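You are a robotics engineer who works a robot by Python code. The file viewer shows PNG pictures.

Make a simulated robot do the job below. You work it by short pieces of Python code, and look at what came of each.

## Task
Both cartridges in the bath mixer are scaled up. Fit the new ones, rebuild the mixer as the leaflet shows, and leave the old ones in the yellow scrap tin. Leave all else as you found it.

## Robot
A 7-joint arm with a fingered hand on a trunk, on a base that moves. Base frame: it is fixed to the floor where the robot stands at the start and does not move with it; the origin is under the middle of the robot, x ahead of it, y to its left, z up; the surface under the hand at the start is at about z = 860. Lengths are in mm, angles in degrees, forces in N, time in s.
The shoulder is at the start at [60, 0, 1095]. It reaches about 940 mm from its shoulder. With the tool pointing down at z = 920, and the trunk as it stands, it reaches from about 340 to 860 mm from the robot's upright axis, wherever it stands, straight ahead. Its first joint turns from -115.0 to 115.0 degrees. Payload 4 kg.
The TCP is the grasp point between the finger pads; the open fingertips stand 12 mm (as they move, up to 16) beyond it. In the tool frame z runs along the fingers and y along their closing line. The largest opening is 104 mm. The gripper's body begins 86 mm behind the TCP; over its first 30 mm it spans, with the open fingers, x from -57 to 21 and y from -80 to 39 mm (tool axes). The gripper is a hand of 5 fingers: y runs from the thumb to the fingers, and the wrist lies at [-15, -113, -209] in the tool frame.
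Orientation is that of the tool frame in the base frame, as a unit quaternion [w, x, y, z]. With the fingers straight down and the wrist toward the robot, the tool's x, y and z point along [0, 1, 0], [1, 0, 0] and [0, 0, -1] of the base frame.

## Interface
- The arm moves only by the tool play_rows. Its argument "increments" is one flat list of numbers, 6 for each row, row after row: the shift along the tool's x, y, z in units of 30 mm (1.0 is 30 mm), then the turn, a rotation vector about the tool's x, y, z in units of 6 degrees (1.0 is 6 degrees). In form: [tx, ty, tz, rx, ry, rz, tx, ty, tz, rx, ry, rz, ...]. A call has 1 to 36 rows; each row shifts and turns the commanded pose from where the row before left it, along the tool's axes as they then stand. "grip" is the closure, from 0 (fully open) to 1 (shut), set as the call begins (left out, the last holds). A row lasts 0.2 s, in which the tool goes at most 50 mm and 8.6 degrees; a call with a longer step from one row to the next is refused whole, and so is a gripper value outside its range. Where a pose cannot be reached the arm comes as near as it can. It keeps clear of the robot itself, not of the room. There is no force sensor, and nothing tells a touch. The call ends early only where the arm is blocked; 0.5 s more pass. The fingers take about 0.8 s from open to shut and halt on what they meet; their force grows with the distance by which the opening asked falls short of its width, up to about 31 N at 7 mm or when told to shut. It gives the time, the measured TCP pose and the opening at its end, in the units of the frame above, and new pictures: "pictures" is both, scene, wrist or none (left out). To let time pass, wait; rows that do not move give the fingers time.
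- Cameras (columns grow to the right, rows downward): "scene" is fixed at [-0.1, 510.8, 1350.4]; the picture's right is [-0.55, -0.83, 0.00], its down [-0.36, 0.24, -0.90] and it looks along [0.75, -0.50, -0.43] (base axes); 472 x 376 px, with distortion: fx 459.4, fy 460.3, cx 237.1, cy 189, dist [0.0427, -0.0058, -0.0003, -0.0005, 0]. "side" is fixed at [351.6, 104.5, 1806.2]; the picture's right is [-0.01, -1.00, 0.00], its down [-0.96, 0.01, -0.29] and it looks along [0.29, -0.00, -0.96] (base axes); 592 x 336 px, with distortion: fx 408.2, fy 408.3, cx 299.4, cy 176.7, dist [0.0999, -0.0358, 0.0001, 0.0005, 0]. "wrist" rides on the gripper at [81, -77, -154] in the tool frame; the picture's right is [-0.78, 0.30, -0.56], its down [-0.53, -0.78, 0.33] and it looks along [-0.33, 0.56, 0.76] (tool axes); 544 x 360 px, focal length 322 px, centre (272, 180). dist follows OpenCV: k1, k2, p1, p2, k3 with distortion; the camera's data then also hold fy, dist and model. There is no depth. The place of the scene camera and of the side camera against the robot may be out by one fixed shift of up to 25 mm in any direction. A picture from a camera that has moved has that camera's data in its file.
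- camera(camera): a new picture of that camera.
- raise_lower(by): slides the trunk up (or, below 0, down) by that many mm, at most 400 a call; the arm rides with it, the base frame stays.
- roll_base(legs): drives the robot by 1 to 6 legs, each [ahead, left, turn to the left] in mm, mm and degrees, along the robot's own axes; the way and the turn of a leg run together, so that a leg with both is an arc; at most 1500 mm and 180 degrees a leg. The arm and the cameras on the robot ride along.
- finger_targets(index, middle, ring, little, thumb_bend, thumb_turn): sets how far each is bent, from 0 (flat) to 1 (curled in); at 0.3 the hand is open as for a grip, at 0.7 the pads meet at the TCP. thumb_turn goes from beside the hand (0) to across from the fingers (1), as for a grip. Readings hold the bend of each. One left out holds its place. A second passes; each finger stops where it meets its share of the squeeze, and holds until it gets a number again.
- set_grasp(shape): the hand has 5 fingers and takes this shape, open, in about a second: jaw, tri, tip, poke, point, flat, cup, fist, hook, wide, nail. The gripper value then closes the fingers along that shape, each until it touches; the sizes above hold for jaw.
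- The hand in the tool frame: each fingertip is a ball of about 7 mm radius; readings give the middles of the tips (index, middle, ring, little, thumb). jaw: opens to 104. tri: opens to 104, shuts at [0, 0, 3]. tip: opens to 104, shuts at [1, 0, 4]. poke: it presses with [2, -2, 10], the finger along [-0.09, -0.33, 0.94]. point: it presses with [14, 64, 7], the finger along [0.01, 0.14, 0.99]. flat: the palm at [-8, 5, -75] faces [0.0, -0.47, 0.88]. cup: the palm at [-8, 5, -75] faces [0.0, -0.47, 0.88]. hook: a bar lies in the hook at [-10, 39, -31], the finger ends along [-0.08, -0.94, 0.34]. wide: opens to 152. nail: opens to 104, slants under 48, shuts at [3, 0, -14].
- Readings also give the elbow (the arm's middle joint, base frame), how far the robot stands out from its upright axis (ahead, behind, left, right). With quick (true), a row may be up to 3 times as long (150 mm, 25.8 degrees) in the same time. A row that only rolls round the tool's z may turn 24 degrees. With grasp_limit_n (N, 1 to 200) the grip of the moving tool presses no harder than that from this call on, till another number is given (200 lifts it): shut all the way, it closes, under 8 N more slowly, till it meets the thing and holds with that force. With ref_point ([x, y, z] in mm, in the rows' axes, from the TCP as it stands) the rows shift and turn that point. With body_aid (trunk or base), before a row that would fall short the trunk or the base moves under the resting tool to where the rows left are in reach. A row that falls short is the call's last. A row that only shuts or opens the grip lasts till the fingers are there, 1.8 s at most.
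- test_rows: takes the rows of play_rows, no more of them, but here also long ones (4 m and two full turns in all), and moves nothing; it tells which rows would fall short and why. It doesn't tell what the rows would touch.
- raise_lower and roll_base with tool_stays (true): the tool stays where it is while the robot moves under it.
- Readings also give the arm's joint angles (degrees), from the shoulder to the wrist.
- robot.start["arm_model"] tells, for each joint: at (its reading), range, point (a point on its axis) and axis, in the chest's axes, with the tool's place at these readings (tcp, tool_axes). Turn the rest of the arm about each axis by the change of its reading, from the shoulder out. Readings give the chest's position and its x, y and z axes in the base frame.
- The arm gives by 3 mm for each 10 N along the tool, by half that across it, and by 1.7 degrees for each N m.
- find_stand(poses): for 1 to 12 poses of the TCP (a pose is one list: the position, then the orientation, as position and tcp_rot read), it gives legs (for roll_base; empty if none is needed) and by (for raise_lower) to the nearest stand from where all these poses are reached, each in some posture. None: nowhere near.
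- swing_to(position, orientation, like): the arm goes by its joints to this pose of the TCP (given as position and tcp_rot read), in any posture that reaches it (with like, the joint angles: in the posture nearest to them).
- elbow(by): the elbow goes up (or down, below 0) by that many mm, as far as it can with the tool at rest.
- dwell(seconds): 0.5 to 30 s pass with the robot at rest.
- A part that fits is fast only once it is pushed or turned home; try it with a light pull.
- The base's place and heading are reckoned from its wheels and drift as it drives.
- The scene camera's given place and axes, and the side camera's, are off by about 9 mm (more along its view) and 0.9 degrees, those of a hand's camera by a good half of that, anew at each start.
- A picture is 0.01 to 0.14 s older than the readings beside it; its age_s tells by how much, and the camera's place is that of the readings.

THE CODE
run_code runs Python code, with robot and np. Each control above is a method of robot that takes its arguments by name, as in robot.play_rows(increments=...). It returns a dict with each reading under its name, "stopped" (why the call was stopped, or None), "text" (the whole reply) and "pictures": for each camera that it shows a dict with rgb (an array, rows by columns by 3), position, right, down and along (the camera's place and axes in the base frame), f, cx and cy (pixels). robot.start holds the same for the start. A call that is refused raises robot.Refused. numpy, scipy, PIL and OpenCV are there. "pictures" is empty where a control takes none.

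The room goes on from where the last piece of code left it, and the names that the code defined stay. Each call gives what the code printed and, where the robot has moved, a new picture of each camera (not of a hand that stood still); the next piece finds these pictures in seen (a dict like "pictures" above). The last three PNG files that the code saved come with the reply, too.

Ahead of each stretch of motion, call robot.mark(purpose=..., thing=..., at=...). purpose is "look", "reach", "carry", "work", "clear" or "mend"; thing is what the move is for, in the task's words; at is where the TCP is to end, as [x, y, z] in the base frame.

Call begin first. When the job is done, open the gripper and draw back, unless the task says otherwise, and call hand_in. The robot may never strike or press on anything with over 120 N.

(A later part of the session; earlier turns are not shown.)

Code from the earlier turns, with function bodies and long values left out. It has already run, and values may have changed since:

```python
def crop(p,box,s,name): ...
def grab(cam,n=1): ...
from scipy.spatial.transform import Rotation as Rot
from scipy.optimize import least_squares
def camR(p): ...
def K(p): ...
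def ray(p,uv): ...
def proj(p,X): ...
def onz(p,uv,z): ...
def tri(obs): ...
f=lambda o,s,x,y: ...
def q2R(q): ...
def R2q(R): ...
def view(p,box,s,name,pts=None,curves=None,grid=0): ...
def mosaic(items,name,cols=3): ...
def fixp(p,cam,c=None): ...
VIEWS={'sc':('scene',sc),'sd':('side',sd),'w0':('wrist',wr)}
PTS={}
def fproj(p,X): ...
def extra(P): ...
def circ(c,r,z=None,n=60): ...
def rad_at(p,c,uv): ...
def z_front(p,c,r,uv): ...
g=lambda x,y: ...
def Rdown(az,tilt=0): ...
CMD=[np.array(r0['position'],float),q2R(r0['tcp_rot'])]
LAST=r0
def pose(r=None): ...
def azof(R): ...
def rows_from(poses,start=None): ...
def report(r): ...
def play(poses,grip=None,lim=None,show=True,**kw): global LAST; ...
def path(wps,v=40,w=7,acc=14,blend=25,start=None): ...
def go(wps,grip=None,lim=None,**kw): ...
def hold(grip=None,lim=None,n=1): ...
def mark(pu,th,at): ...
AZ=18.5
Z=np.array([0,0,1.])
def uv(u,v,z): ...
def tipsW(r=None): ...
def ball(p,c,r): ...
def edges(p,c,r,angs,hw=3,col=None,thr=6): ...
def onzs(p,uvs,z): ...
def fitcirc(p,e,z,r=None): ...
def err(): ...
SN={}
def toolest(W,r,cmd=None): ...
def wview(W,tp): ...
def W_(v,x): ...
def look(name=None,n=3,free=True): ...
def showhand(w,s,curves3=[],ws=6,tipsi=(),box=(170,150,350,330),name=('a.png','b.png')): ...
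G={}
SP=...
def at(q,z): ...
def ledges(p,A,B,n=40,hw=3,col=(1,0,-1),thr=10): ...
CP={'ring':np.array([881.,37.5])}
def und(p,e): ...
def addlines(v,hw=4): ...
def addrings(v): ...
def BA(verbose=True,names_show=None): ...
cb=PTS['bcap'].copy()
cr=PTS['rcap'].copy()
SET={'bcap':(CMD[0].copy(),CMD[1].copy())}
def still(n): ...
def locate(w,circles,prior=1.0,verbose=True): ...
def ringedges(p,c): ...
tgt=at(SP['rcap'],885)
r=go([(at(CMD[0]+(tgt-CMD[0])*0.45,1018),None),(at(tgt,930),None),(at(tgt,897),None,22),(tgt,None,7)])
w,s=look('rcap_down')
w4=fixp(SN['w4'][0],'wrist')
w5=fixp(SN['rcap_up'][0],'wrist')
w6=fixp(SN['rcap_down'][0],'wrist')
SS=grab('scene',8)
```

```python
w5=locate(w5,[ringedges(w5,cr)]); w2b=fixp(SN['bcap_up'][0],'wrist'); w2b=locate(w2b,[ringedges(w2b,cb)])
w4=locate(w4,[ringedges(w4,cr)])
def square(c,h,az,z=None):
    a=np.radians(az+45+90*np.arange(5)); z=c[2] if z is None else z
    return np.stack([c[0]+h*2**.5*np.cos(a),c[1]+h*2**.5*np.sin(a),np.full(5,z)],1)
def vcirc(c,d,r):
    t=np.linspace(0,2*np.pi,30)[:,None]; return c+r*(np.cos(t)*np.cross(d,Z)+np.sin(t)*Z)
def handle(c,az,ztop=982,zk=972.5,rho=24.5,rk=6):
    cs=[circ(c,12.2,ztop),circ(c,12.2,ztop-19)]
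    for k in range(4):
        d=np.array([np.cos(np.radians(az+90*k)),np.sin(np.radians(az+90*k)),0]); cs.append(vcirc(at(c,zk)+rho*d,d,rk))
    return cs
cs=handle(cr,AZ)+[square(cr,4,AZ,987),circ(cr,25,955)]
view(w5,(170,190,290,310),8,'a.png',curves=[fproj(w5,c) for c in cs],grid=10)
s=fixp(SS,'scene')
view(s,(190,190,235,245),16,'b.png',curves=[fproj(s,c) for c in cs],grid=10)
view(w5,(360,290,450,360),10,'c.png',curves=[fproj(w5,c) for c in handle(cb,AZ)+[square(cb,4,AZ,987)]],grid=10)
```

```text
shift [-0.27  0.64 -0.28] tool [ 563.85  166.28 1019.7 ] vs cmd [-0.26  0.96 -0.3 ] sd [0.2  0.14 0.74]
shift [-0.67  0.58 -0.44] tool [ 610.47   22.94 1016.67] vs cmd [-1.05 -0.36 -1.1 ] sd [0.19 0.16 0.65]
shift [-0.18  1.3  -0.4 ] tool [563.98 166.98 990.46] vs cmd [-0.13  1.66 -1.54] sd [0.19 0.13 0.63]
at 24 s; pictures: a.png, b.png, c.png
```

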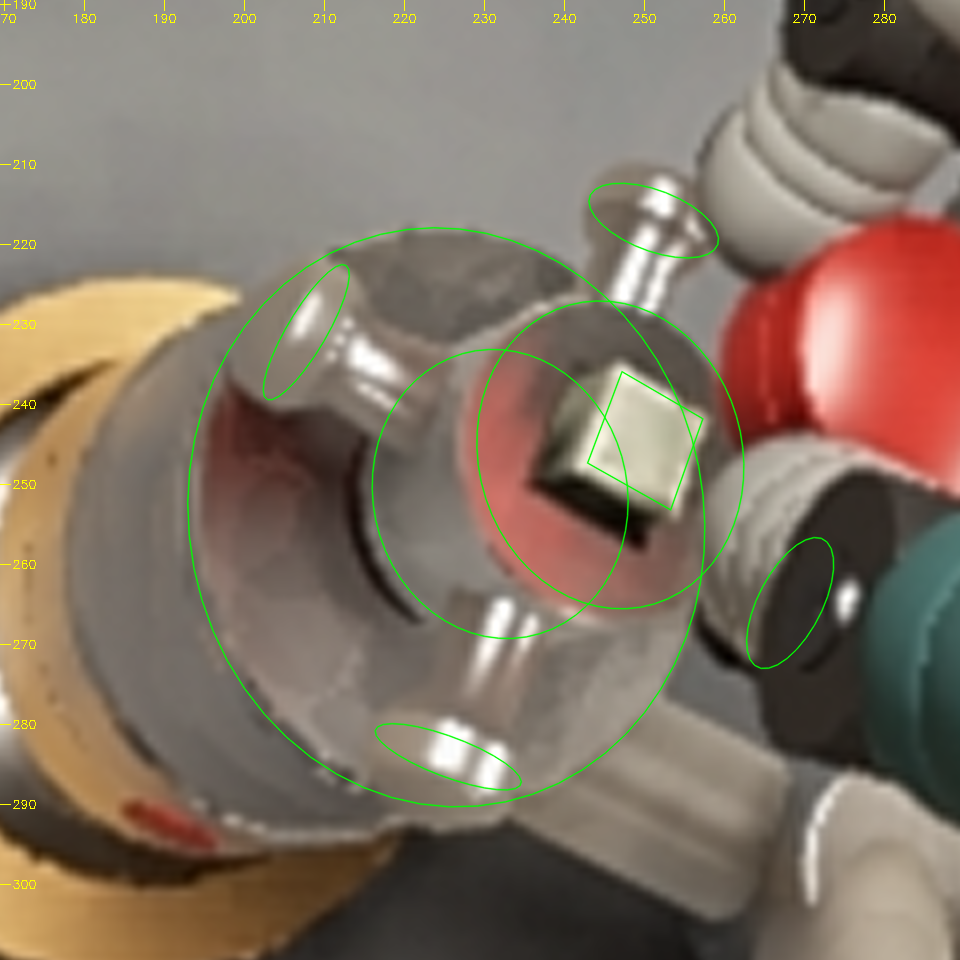

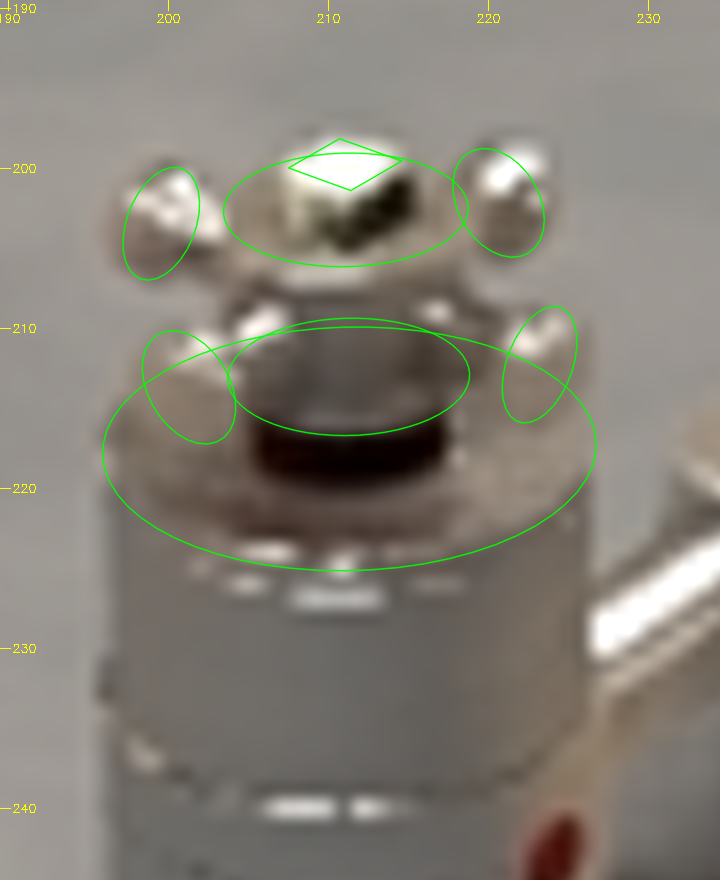

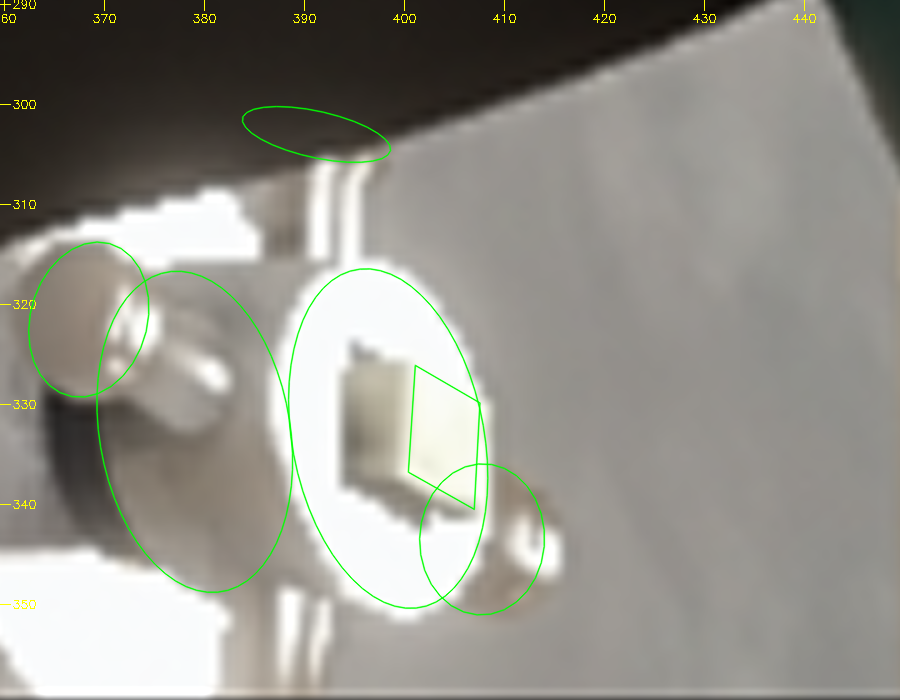

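```python
play([(CMD[0]-[0,0,1.0],CMD[1])],show=False)
mark('clear','red cap',at(CMD[0],920))
hold(grip=0.70); SET['rcap']=(CMD[0].copy(),CMD[1].copy())
w,s=look('rcap_rel',free=False); showhand(w,s,name=('c.png','b.png'))
RH=Rdown(AZ-45)
tgt=at(cr,976.5)+3.3*RH[:,1]
mark('reach','red handle',tgt)
P_=path([(at(CMD[0],925),None,22),(at(CMD[0]+(tgt-CMD[0])*0.3,1025),Rdown(AZ-20)),(at(tgt,1025),RH),(at(tgt,997),None,20),(tgt,None,9)])
r=play(P_,grip=0.5); print(r['fingertips'])
w,s=look('rh_pre'); w=locate(w,[ringedges(w,cr)]); print(w['tool'][1].T@(at(cr,972)-w['tool'][0]))
showhand(w,s,handle(cr,AZ,981,972,25))
```

```text
t 26.1 pos [409.3 234.1 884.3] az 18.6 err [ 0.27 -0.69  0.3 ] [0.   0.   0.05] w 34.2 stop None
t 29.5 pos [566.8 163.9 976.9] az -26.2 err [-0.26  0.06  0.4 ] [-0.12  0.19  0.26] w 50.2 stop None
[[9.4, 31.6, 3.8], [-8.9, 32.8, 4.0], [-25.4, -6.7, -55.2], [-36.2, -9.4, -62.0], [-0.3, -33.4, 2.7]]
shift [0.83 0.43 0.09] tool [567.05 164.56 976.65] vs cmd [-0.02  0.72  0.15] sd [0.12 0.19 0.59]
[-0.62 -2.96  4.66]
at 30 s; pictures: scene, wrist, side, c.png, a.png, b.png
```

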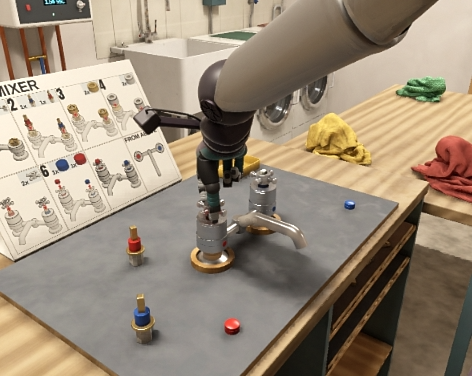

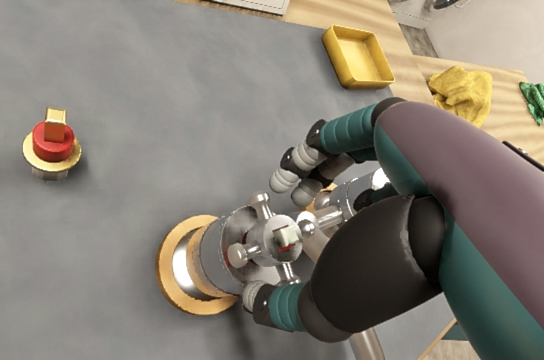

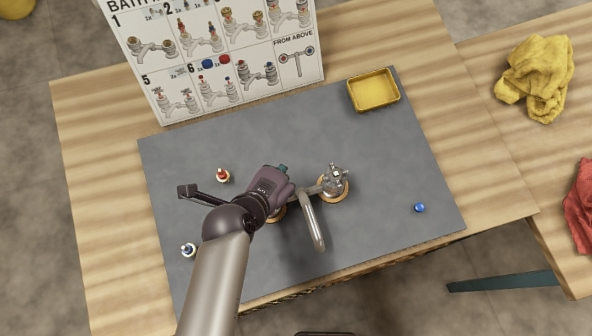

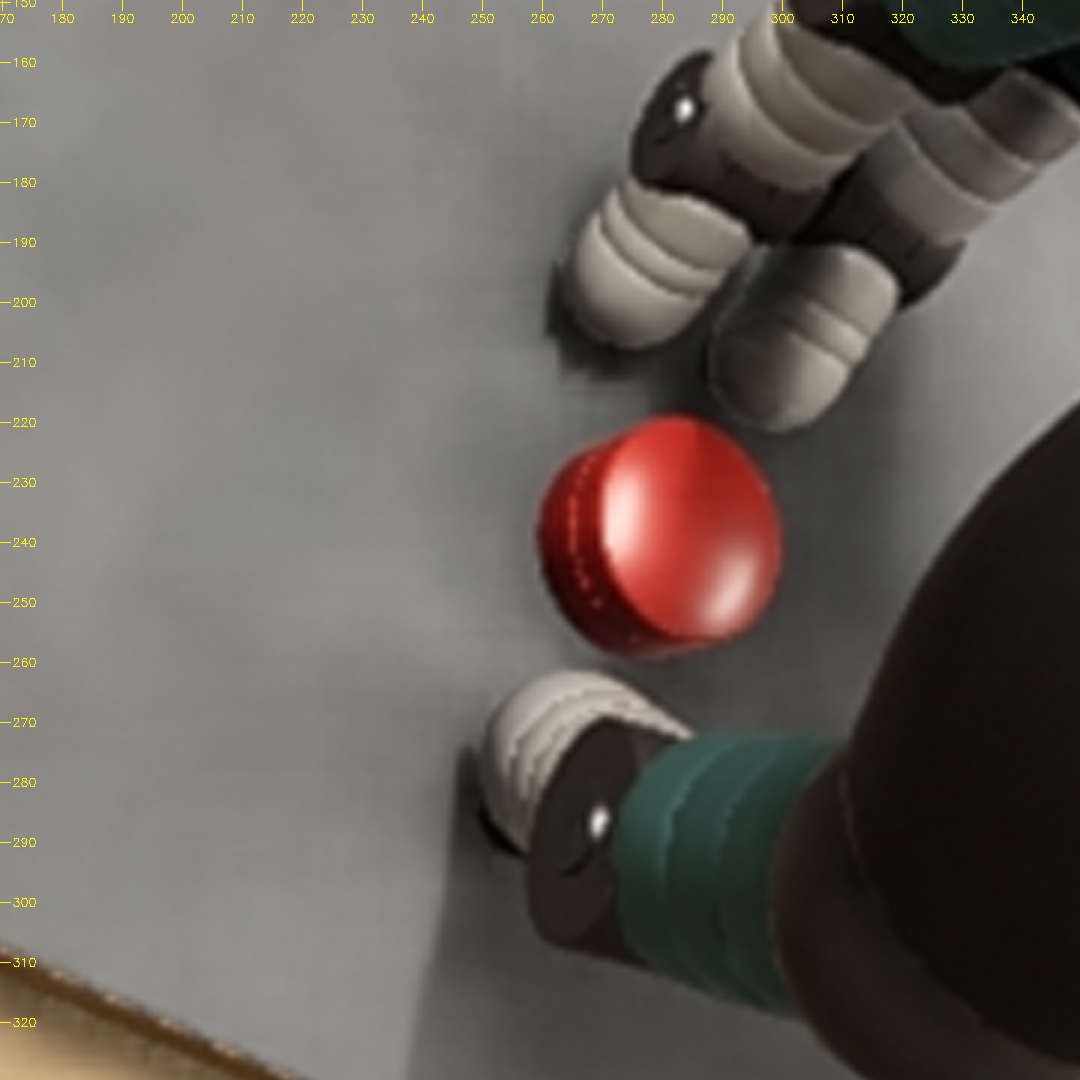

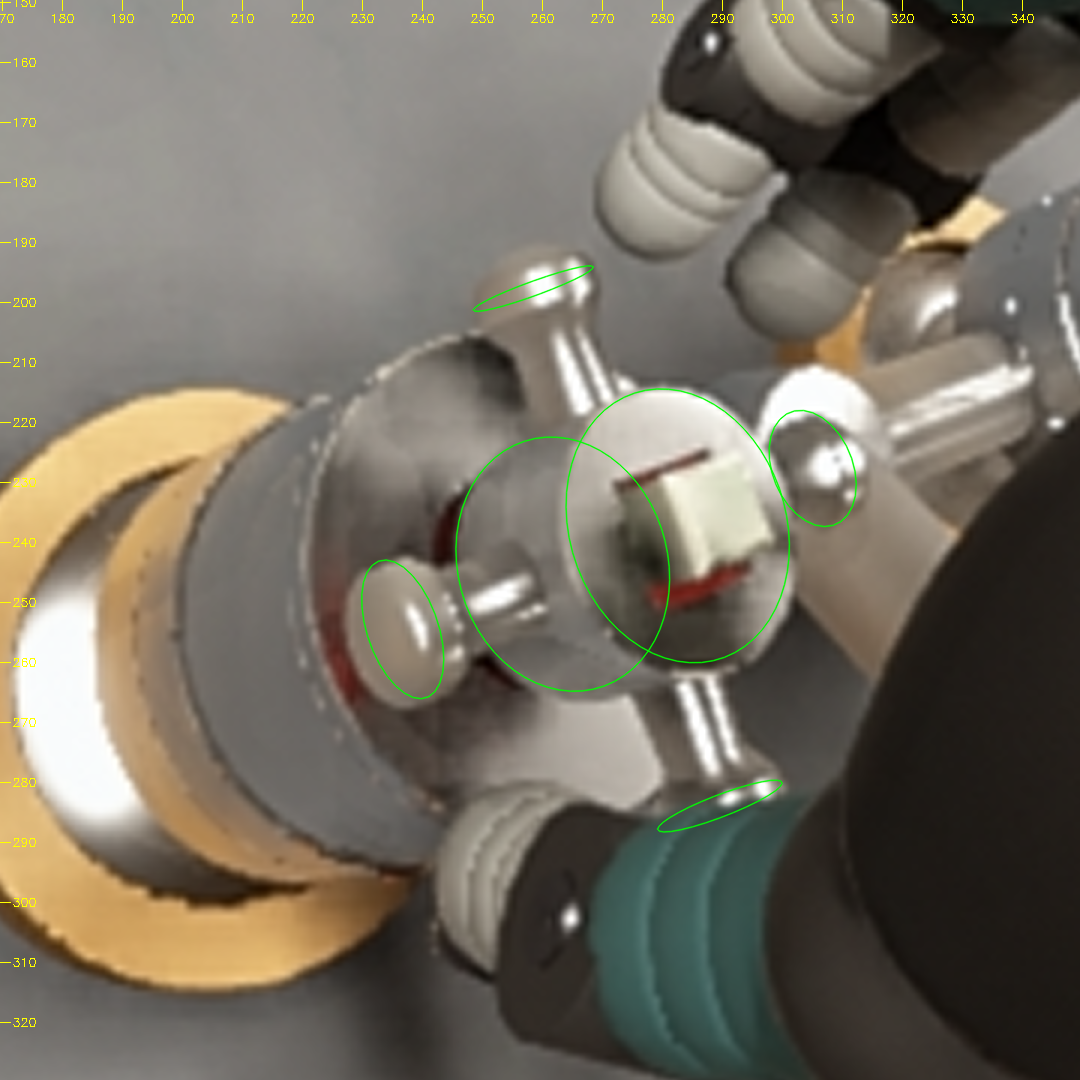

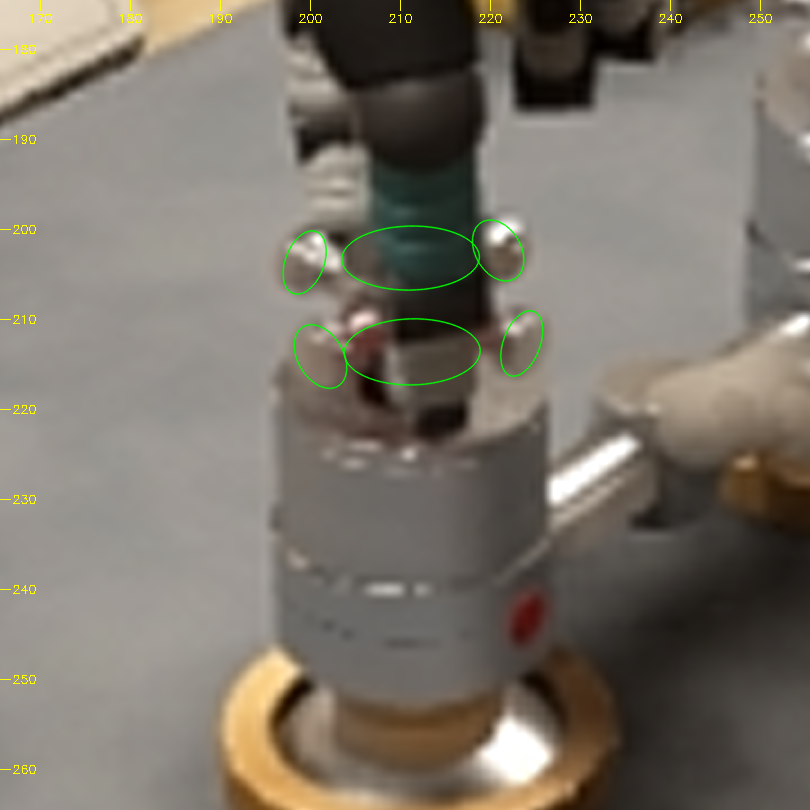

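```python
r=play([(CMD[0]-0.5*RH[:,0]-[0,0,0.4],CMD[1])]*5,grip=1,lim=15); print(r['fingertips'])
w,s=look('rh_grip',free=False); G['rhandle']=(CMD[0].copy(),CMD[1].copy())
showhand(w,s,name=('c.png','b.png'))
mark('work','red handle',CMD[0]+[0,0,38])
r=go([(CMD[0]+[0,0,9],None,3),(CMD[0]+[0,0,38],None,7)]); print(r['fingertips'])
w,s=look('rh_up'); showhand(w,s)
```

```text
t 31.9 pos [565.5 164.9 975.5] az -26.1 err [-1.34  1.5  -0.6 ] [-0.12  0.19  0.35] w 26.6 stop None
[[8.0, 18.0, 3.3], [-7.5, 19.3, 3.6], [-25.0, -6.3, -64.1], [-36.5, -7.4, -70.8], [0.3, -19.4, 2.0]]
t 34.1 pos [ 567.6  163.5 1013.6] az -26.2 err [ 0.76  0.1  -0.5 ] [-0.12  0.19  0.26] w 23.4 stop None
[[7.6, 16.9, 3.9], [-7.8, 17.7, 3.7], [-25.5, -4.7, -64.7], [-36.6, -5.2, -69.8], [0.4, -15.9, 2.1]]
at 34 s; pictures: scene, wrist, side, c.png, a.png, b.png
```

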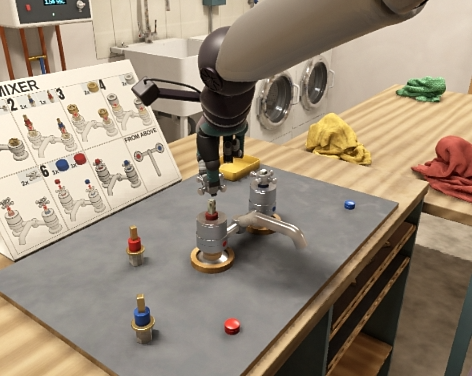

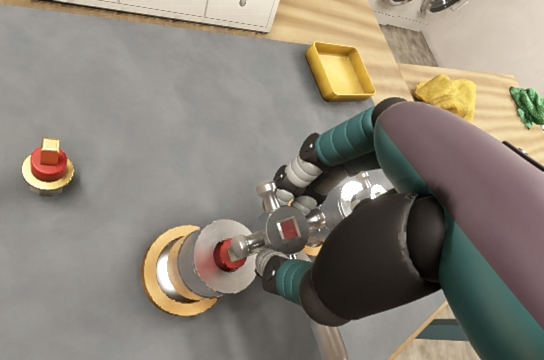

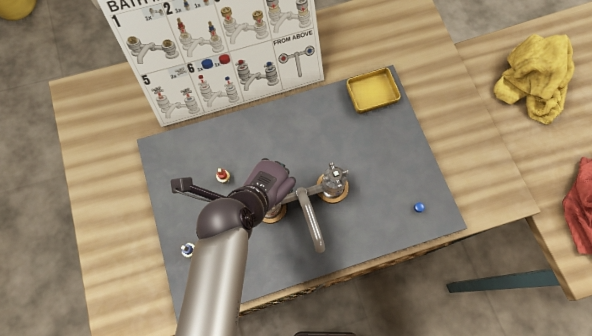

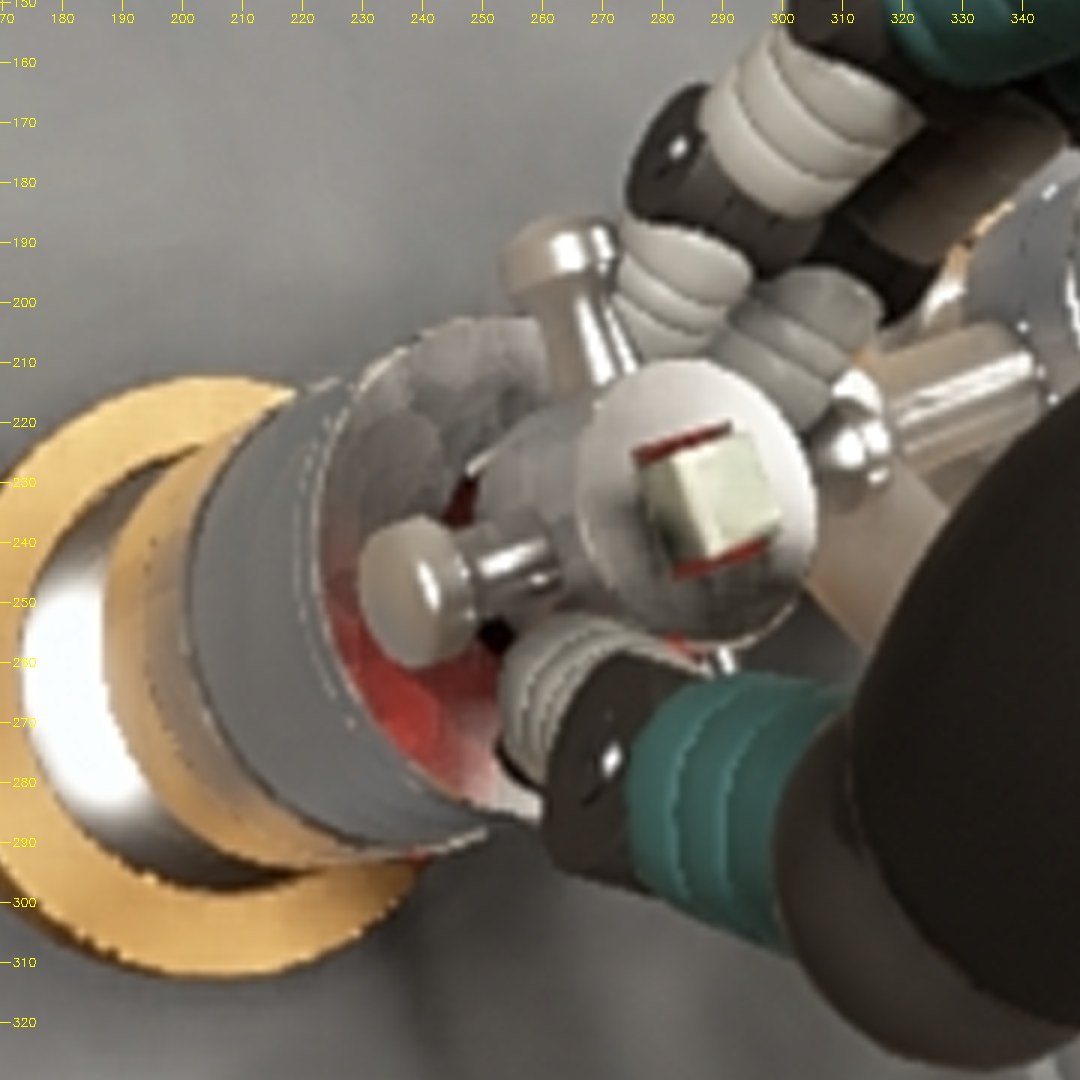

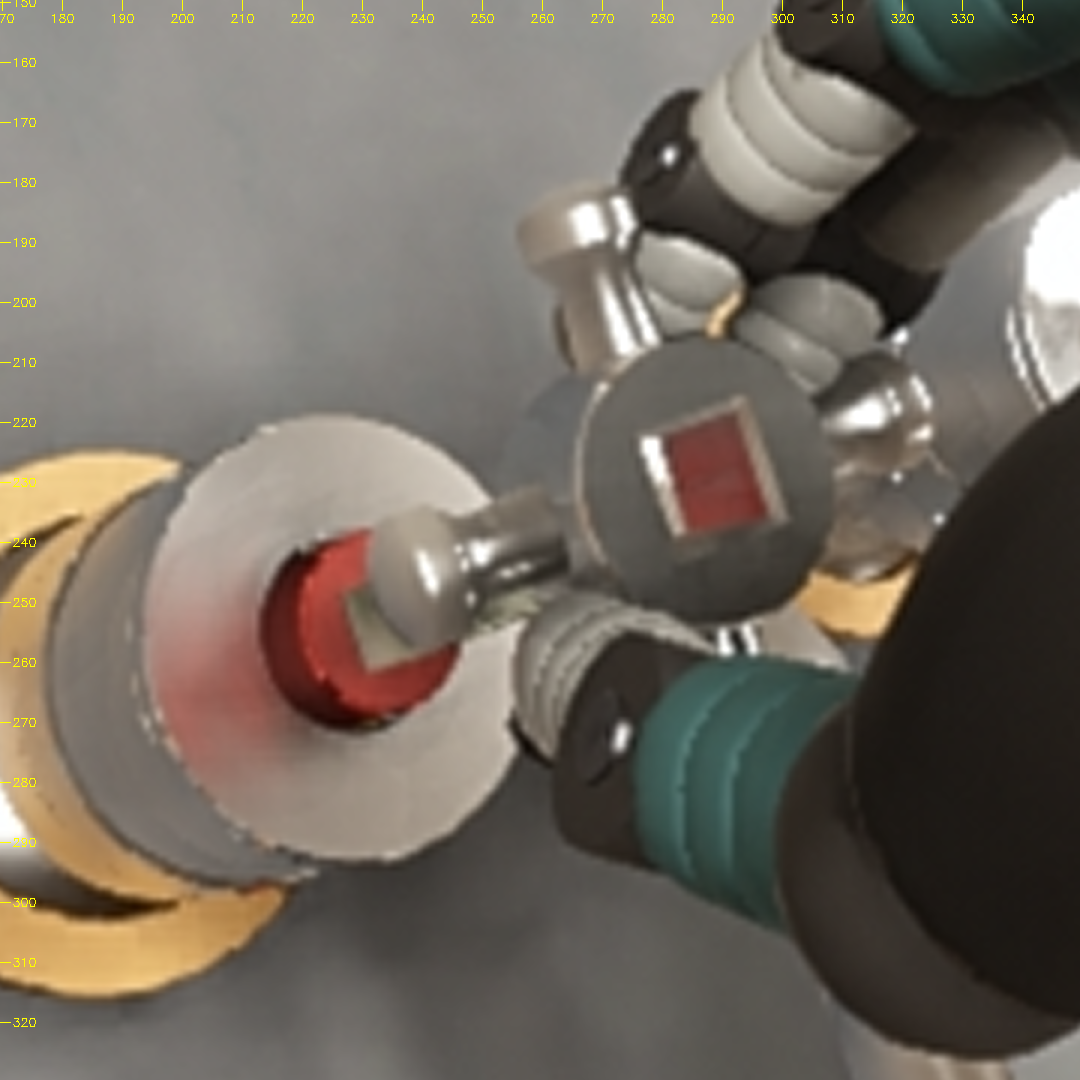

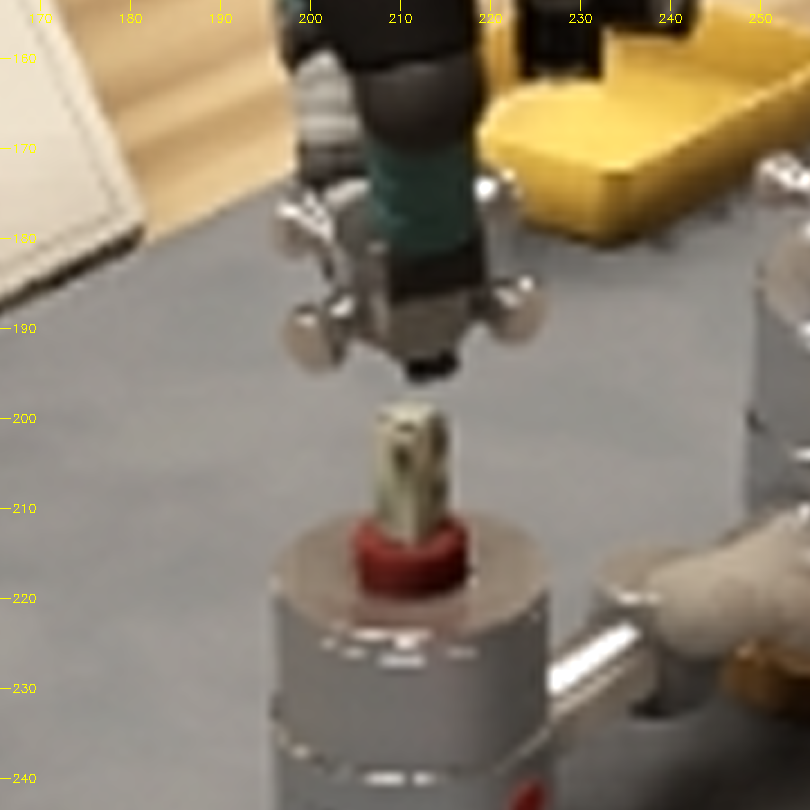

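```python
def fitpose(obs,p_init,R_init,prior=(10,20)):
    """obs: (view, model point, uv, sigma)"""
    def res(x):
        R=Rot.from_rotvec(np.radians(x[3:])).as_matrix()@R_init;p=p_init+x[:3]
        return np.r_[np.concatenate([(fproj(v,p+R@np.array(m,float))[0]-u_)/sg for v,m,u_,sg in obs]),x[:3]/prior[0],x[3:]/prior[1]]
    s=least_squares(res,np.zeros(6)); print('res',np.round(s.fun[:-6],1),'sd',np.sqrt(np.diag(np.linalg.inv(s.jac.T@s.jac))))
    return p_init+s.x[:3],Rot.from_rotvec(np.radians(s.x[3:])).as_matrix()@R_init
def Rz(a): return Rot.from_euler('z',a,degrees=True).as_matrix()
w=locate(w,[ringedges(w,cr)])
h=5.4
obs=[(w,(25,0,0),(266,188),1),(w,(0,25,0),(239,246),1),(w,(0,-25,0),(316.5,218),1),(w,(0,0,9),(287.7,229.5),.7),
 (w,(h,h,9),(276,222.7),.7),(w,(h,-h,9),(293.7,215.7),.7),(w,(-h,-h,9),(301,236),.7),(w,(-h,h,9),(282.7,243),.7),
 (s,(25,0,0),(199,178.5),.7),(s,(0,25,0),(201,191),.7),(s,(-25,0,0),(222.7,188),.7)]
hp,hR=fitpose(obs,at(cr,1010),Rz(AZ))
tp=w['tool'];print(hp,tp[1].T@(hp-tp[0]),'axis in tool',tp[1].T@hR[:,2],np.degrees(Rot.from_matrix(hR@Rz(AZ).T).as_rotvec()))
def hmodel(p,R): return [c@R.T+p for c in handle(np.zeros(3),0,9,0,25)+[square(np.zeros(3),5.4,0,9)]]
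showhand(w,s,hmodel(hp,hR),tipsi=(0,1,4))
```

```text
shift [ 0.77  0.61 -0.37] tool [ 567.11  163.54 1013.41] vs cmd [ 0.27  0.15 -0.69] sd [0.12 0.2  0.67]
res [ 0.2  0.1  0.5  0.3  0.4  0.   0.7 -0.3  0.1 -0.3 -0.5  1.1 -1.3 -0.   0.3 -0.5 -0.6 -0.3 -0.6  0.3  0.7 -0.4] sd [0.32 0.56 0.72 1.34 1.35 0.75]
[ 567.77  163.24 1014.69] [ 0.02  0.72 -1.28] axis in tool [ 0.11 -0.17 -0.98] [-10.29  -5.95  -0.21]
at 34 s; pictures: a.png, b.png
```

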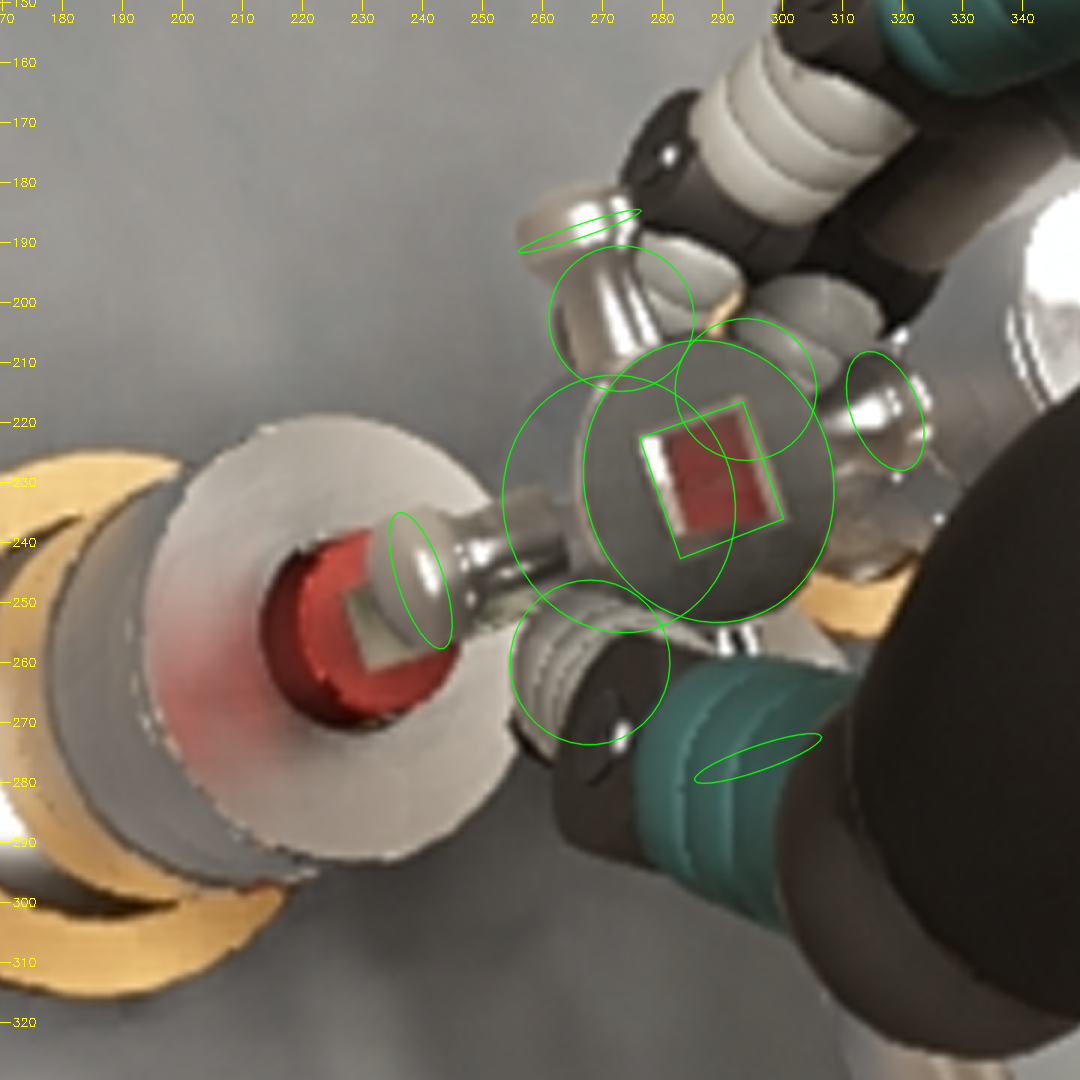

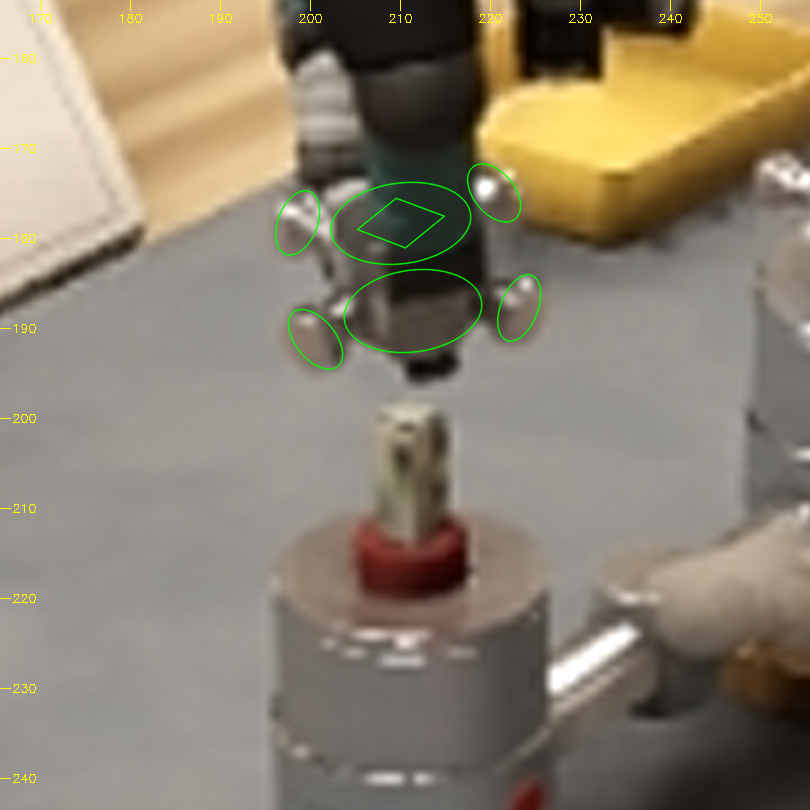

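```python
tgt=at(SP['rhandle'],884.7)
mark('carry','red handle',tgt)
r=go([(at(CMD[0]+(tgt-CMD[0])*0.5,1015),None),(at(tgt,935),None),(at(tgt,897),None,22),(tgt,None,7)]); print(r['fingertips'])
w,s=look('rh_down'); showhand(w,s); print(w['tool'][0])
```

```text
t 36.6 pos [709.4 123.7 884.5] az -26.2 err [-0.17 -0.76 -0.2 ] [-0.12  0.19  0.26] w 23.1 stop None
[[7.6, 16.9, 3.9], [-7.8, 17.7, 3.7], [-25.5, -4.7, -64.7], [-36.6, -5.2, -69.8], [0.4, -15.9, 2.1]]
[708.9  124.12 884.2 ]
at 37 s; pictures: scene, wrist, side, a.png, b.png
```

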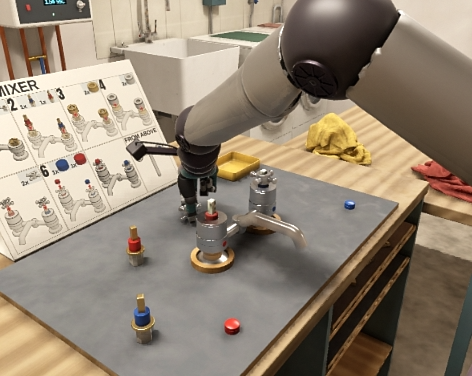

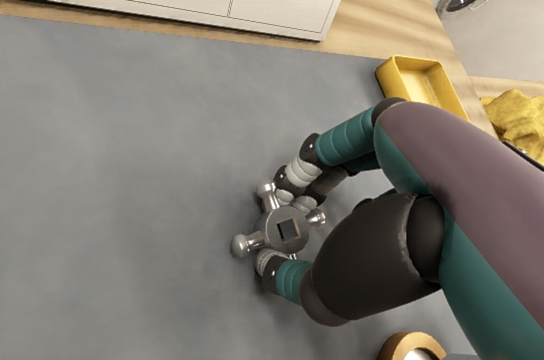

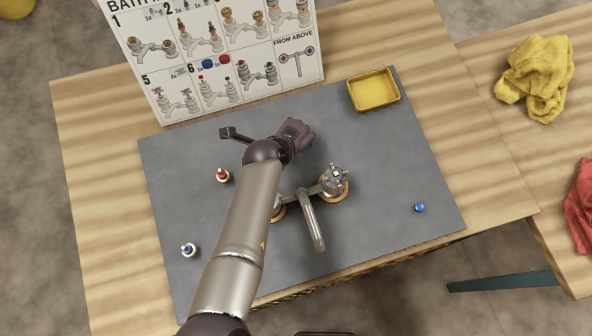

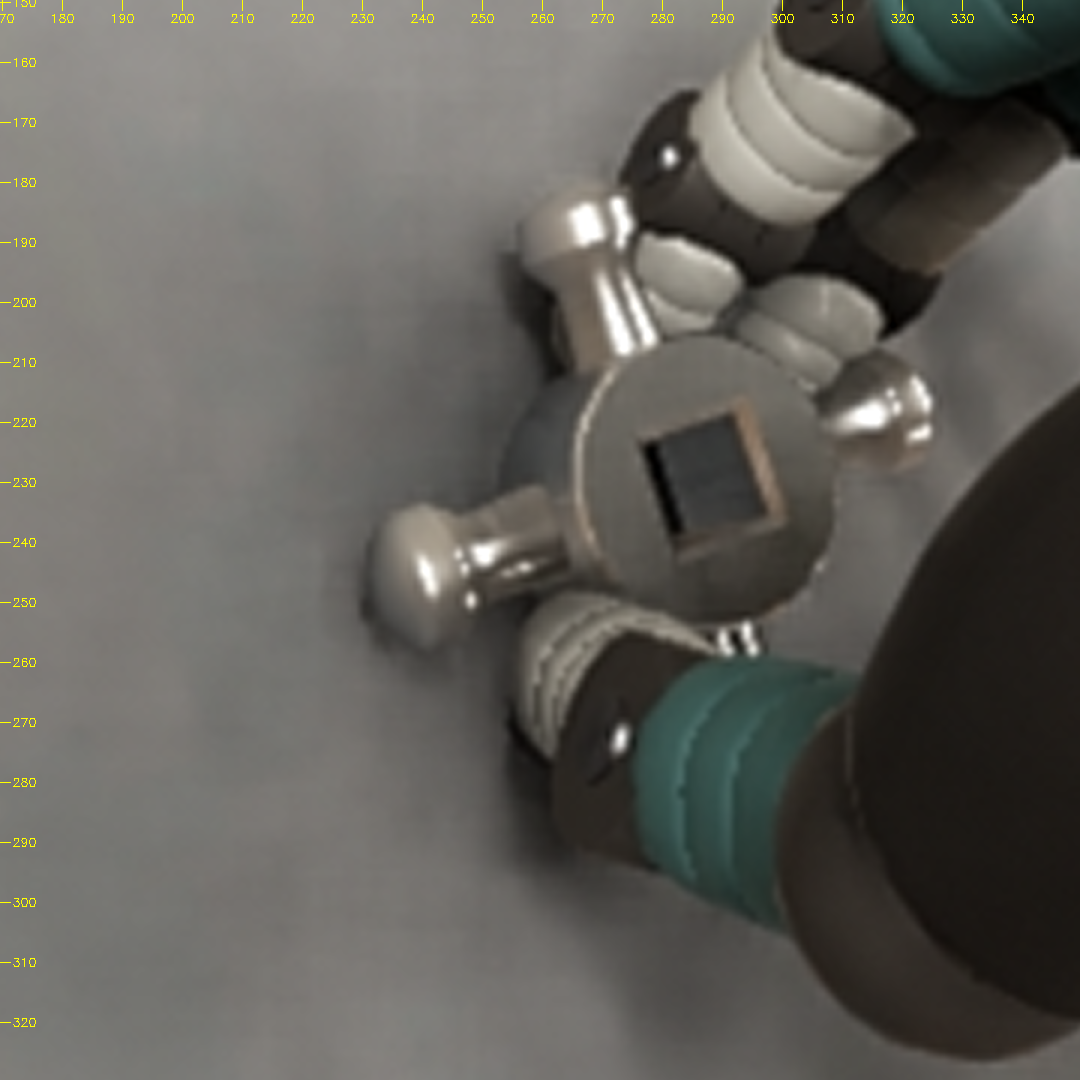

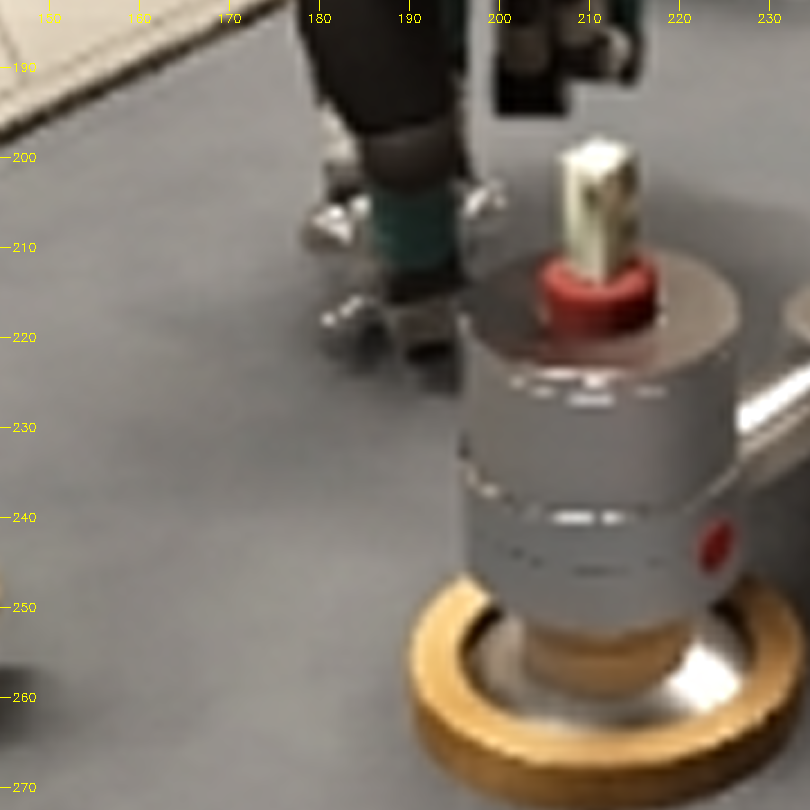

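```python
mark('clear','red handle',at(CMD[0],930))
hold(grip=0.5); SET['rhandle']=(CMD[0].copy(),CMD[1].copy())
w,s=look('rh_rel'); showhand(w,s,name=('c.png','b.png'))
tgt=at(cb,1022)
mark('reach','blue handle',at(cb,976))
go([(at(CMD[0],940),None,22),(at(CMD[0]+(tgt-CMD[0])*0.25,1022),None),(tgt,RH)])
LAST=robot.set_grasp(shape='tip'); print(LAST['fingertips'],LAST['bend'])
r=go([(at(cb,1000),None,15),(at(cb,975.5),None,9)],grip=0.58); print(r['fingertips'])
w,s=look('bh_pre'); w=locate(w,[ringedges(w,cb)]); print(w['tool'][1].T@(at(cb,972)-w['tool'][0]))
showhand(w,s,handle(cb,AZ,981,972,25))
```

```text
t 38.2 pos [709.  124.7 884.5] az -26.2 err [-0.57  0.24 -0.2 ] [-0.22  0.13  0.26] w 50.9 stop None
t 40.8 pos [ 610.6   22.4 1019.5] az -26.2 err [-0.87 -0.11 -2.5 ] [0.04 0.16 0.26] w 51.7 stop None
[[1.9, 56.8, 2.7], [-9.9, -4.3, -44.7], [-25.2, -7.7, -55.4], [-35.9, -7.3, -62.3], [-1.1, -58.6, 2.4]] [0.31, 0.91, 0.95, 0.96, 0.33, 0.97]
t 43.4 pos [611.5  22.4 974.7] az -26.2 err [ 0.03 -0.11 -0.8 ] [-0.12  0.19  0.26] w 40.8 stop None
[[1.2, 27.3, 3.4], [-8.8, -3.9, -47.2], [-25.2, -7.7, -55.4], [-35.9, -7.3, -62.3], [-0.2, -29.2, 3.3]]
shift [ 0.72 -0.27 -0.27] tool [611.62  21.7  974.48] vs cmd [ 0.15 -0.81 -1.02] sd [0.11 0.19 0.53]
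[ 0.67 -0.49  2.48]
at 43 s; pictures: scene, wrist, side, c.png, a.png, b.png
```

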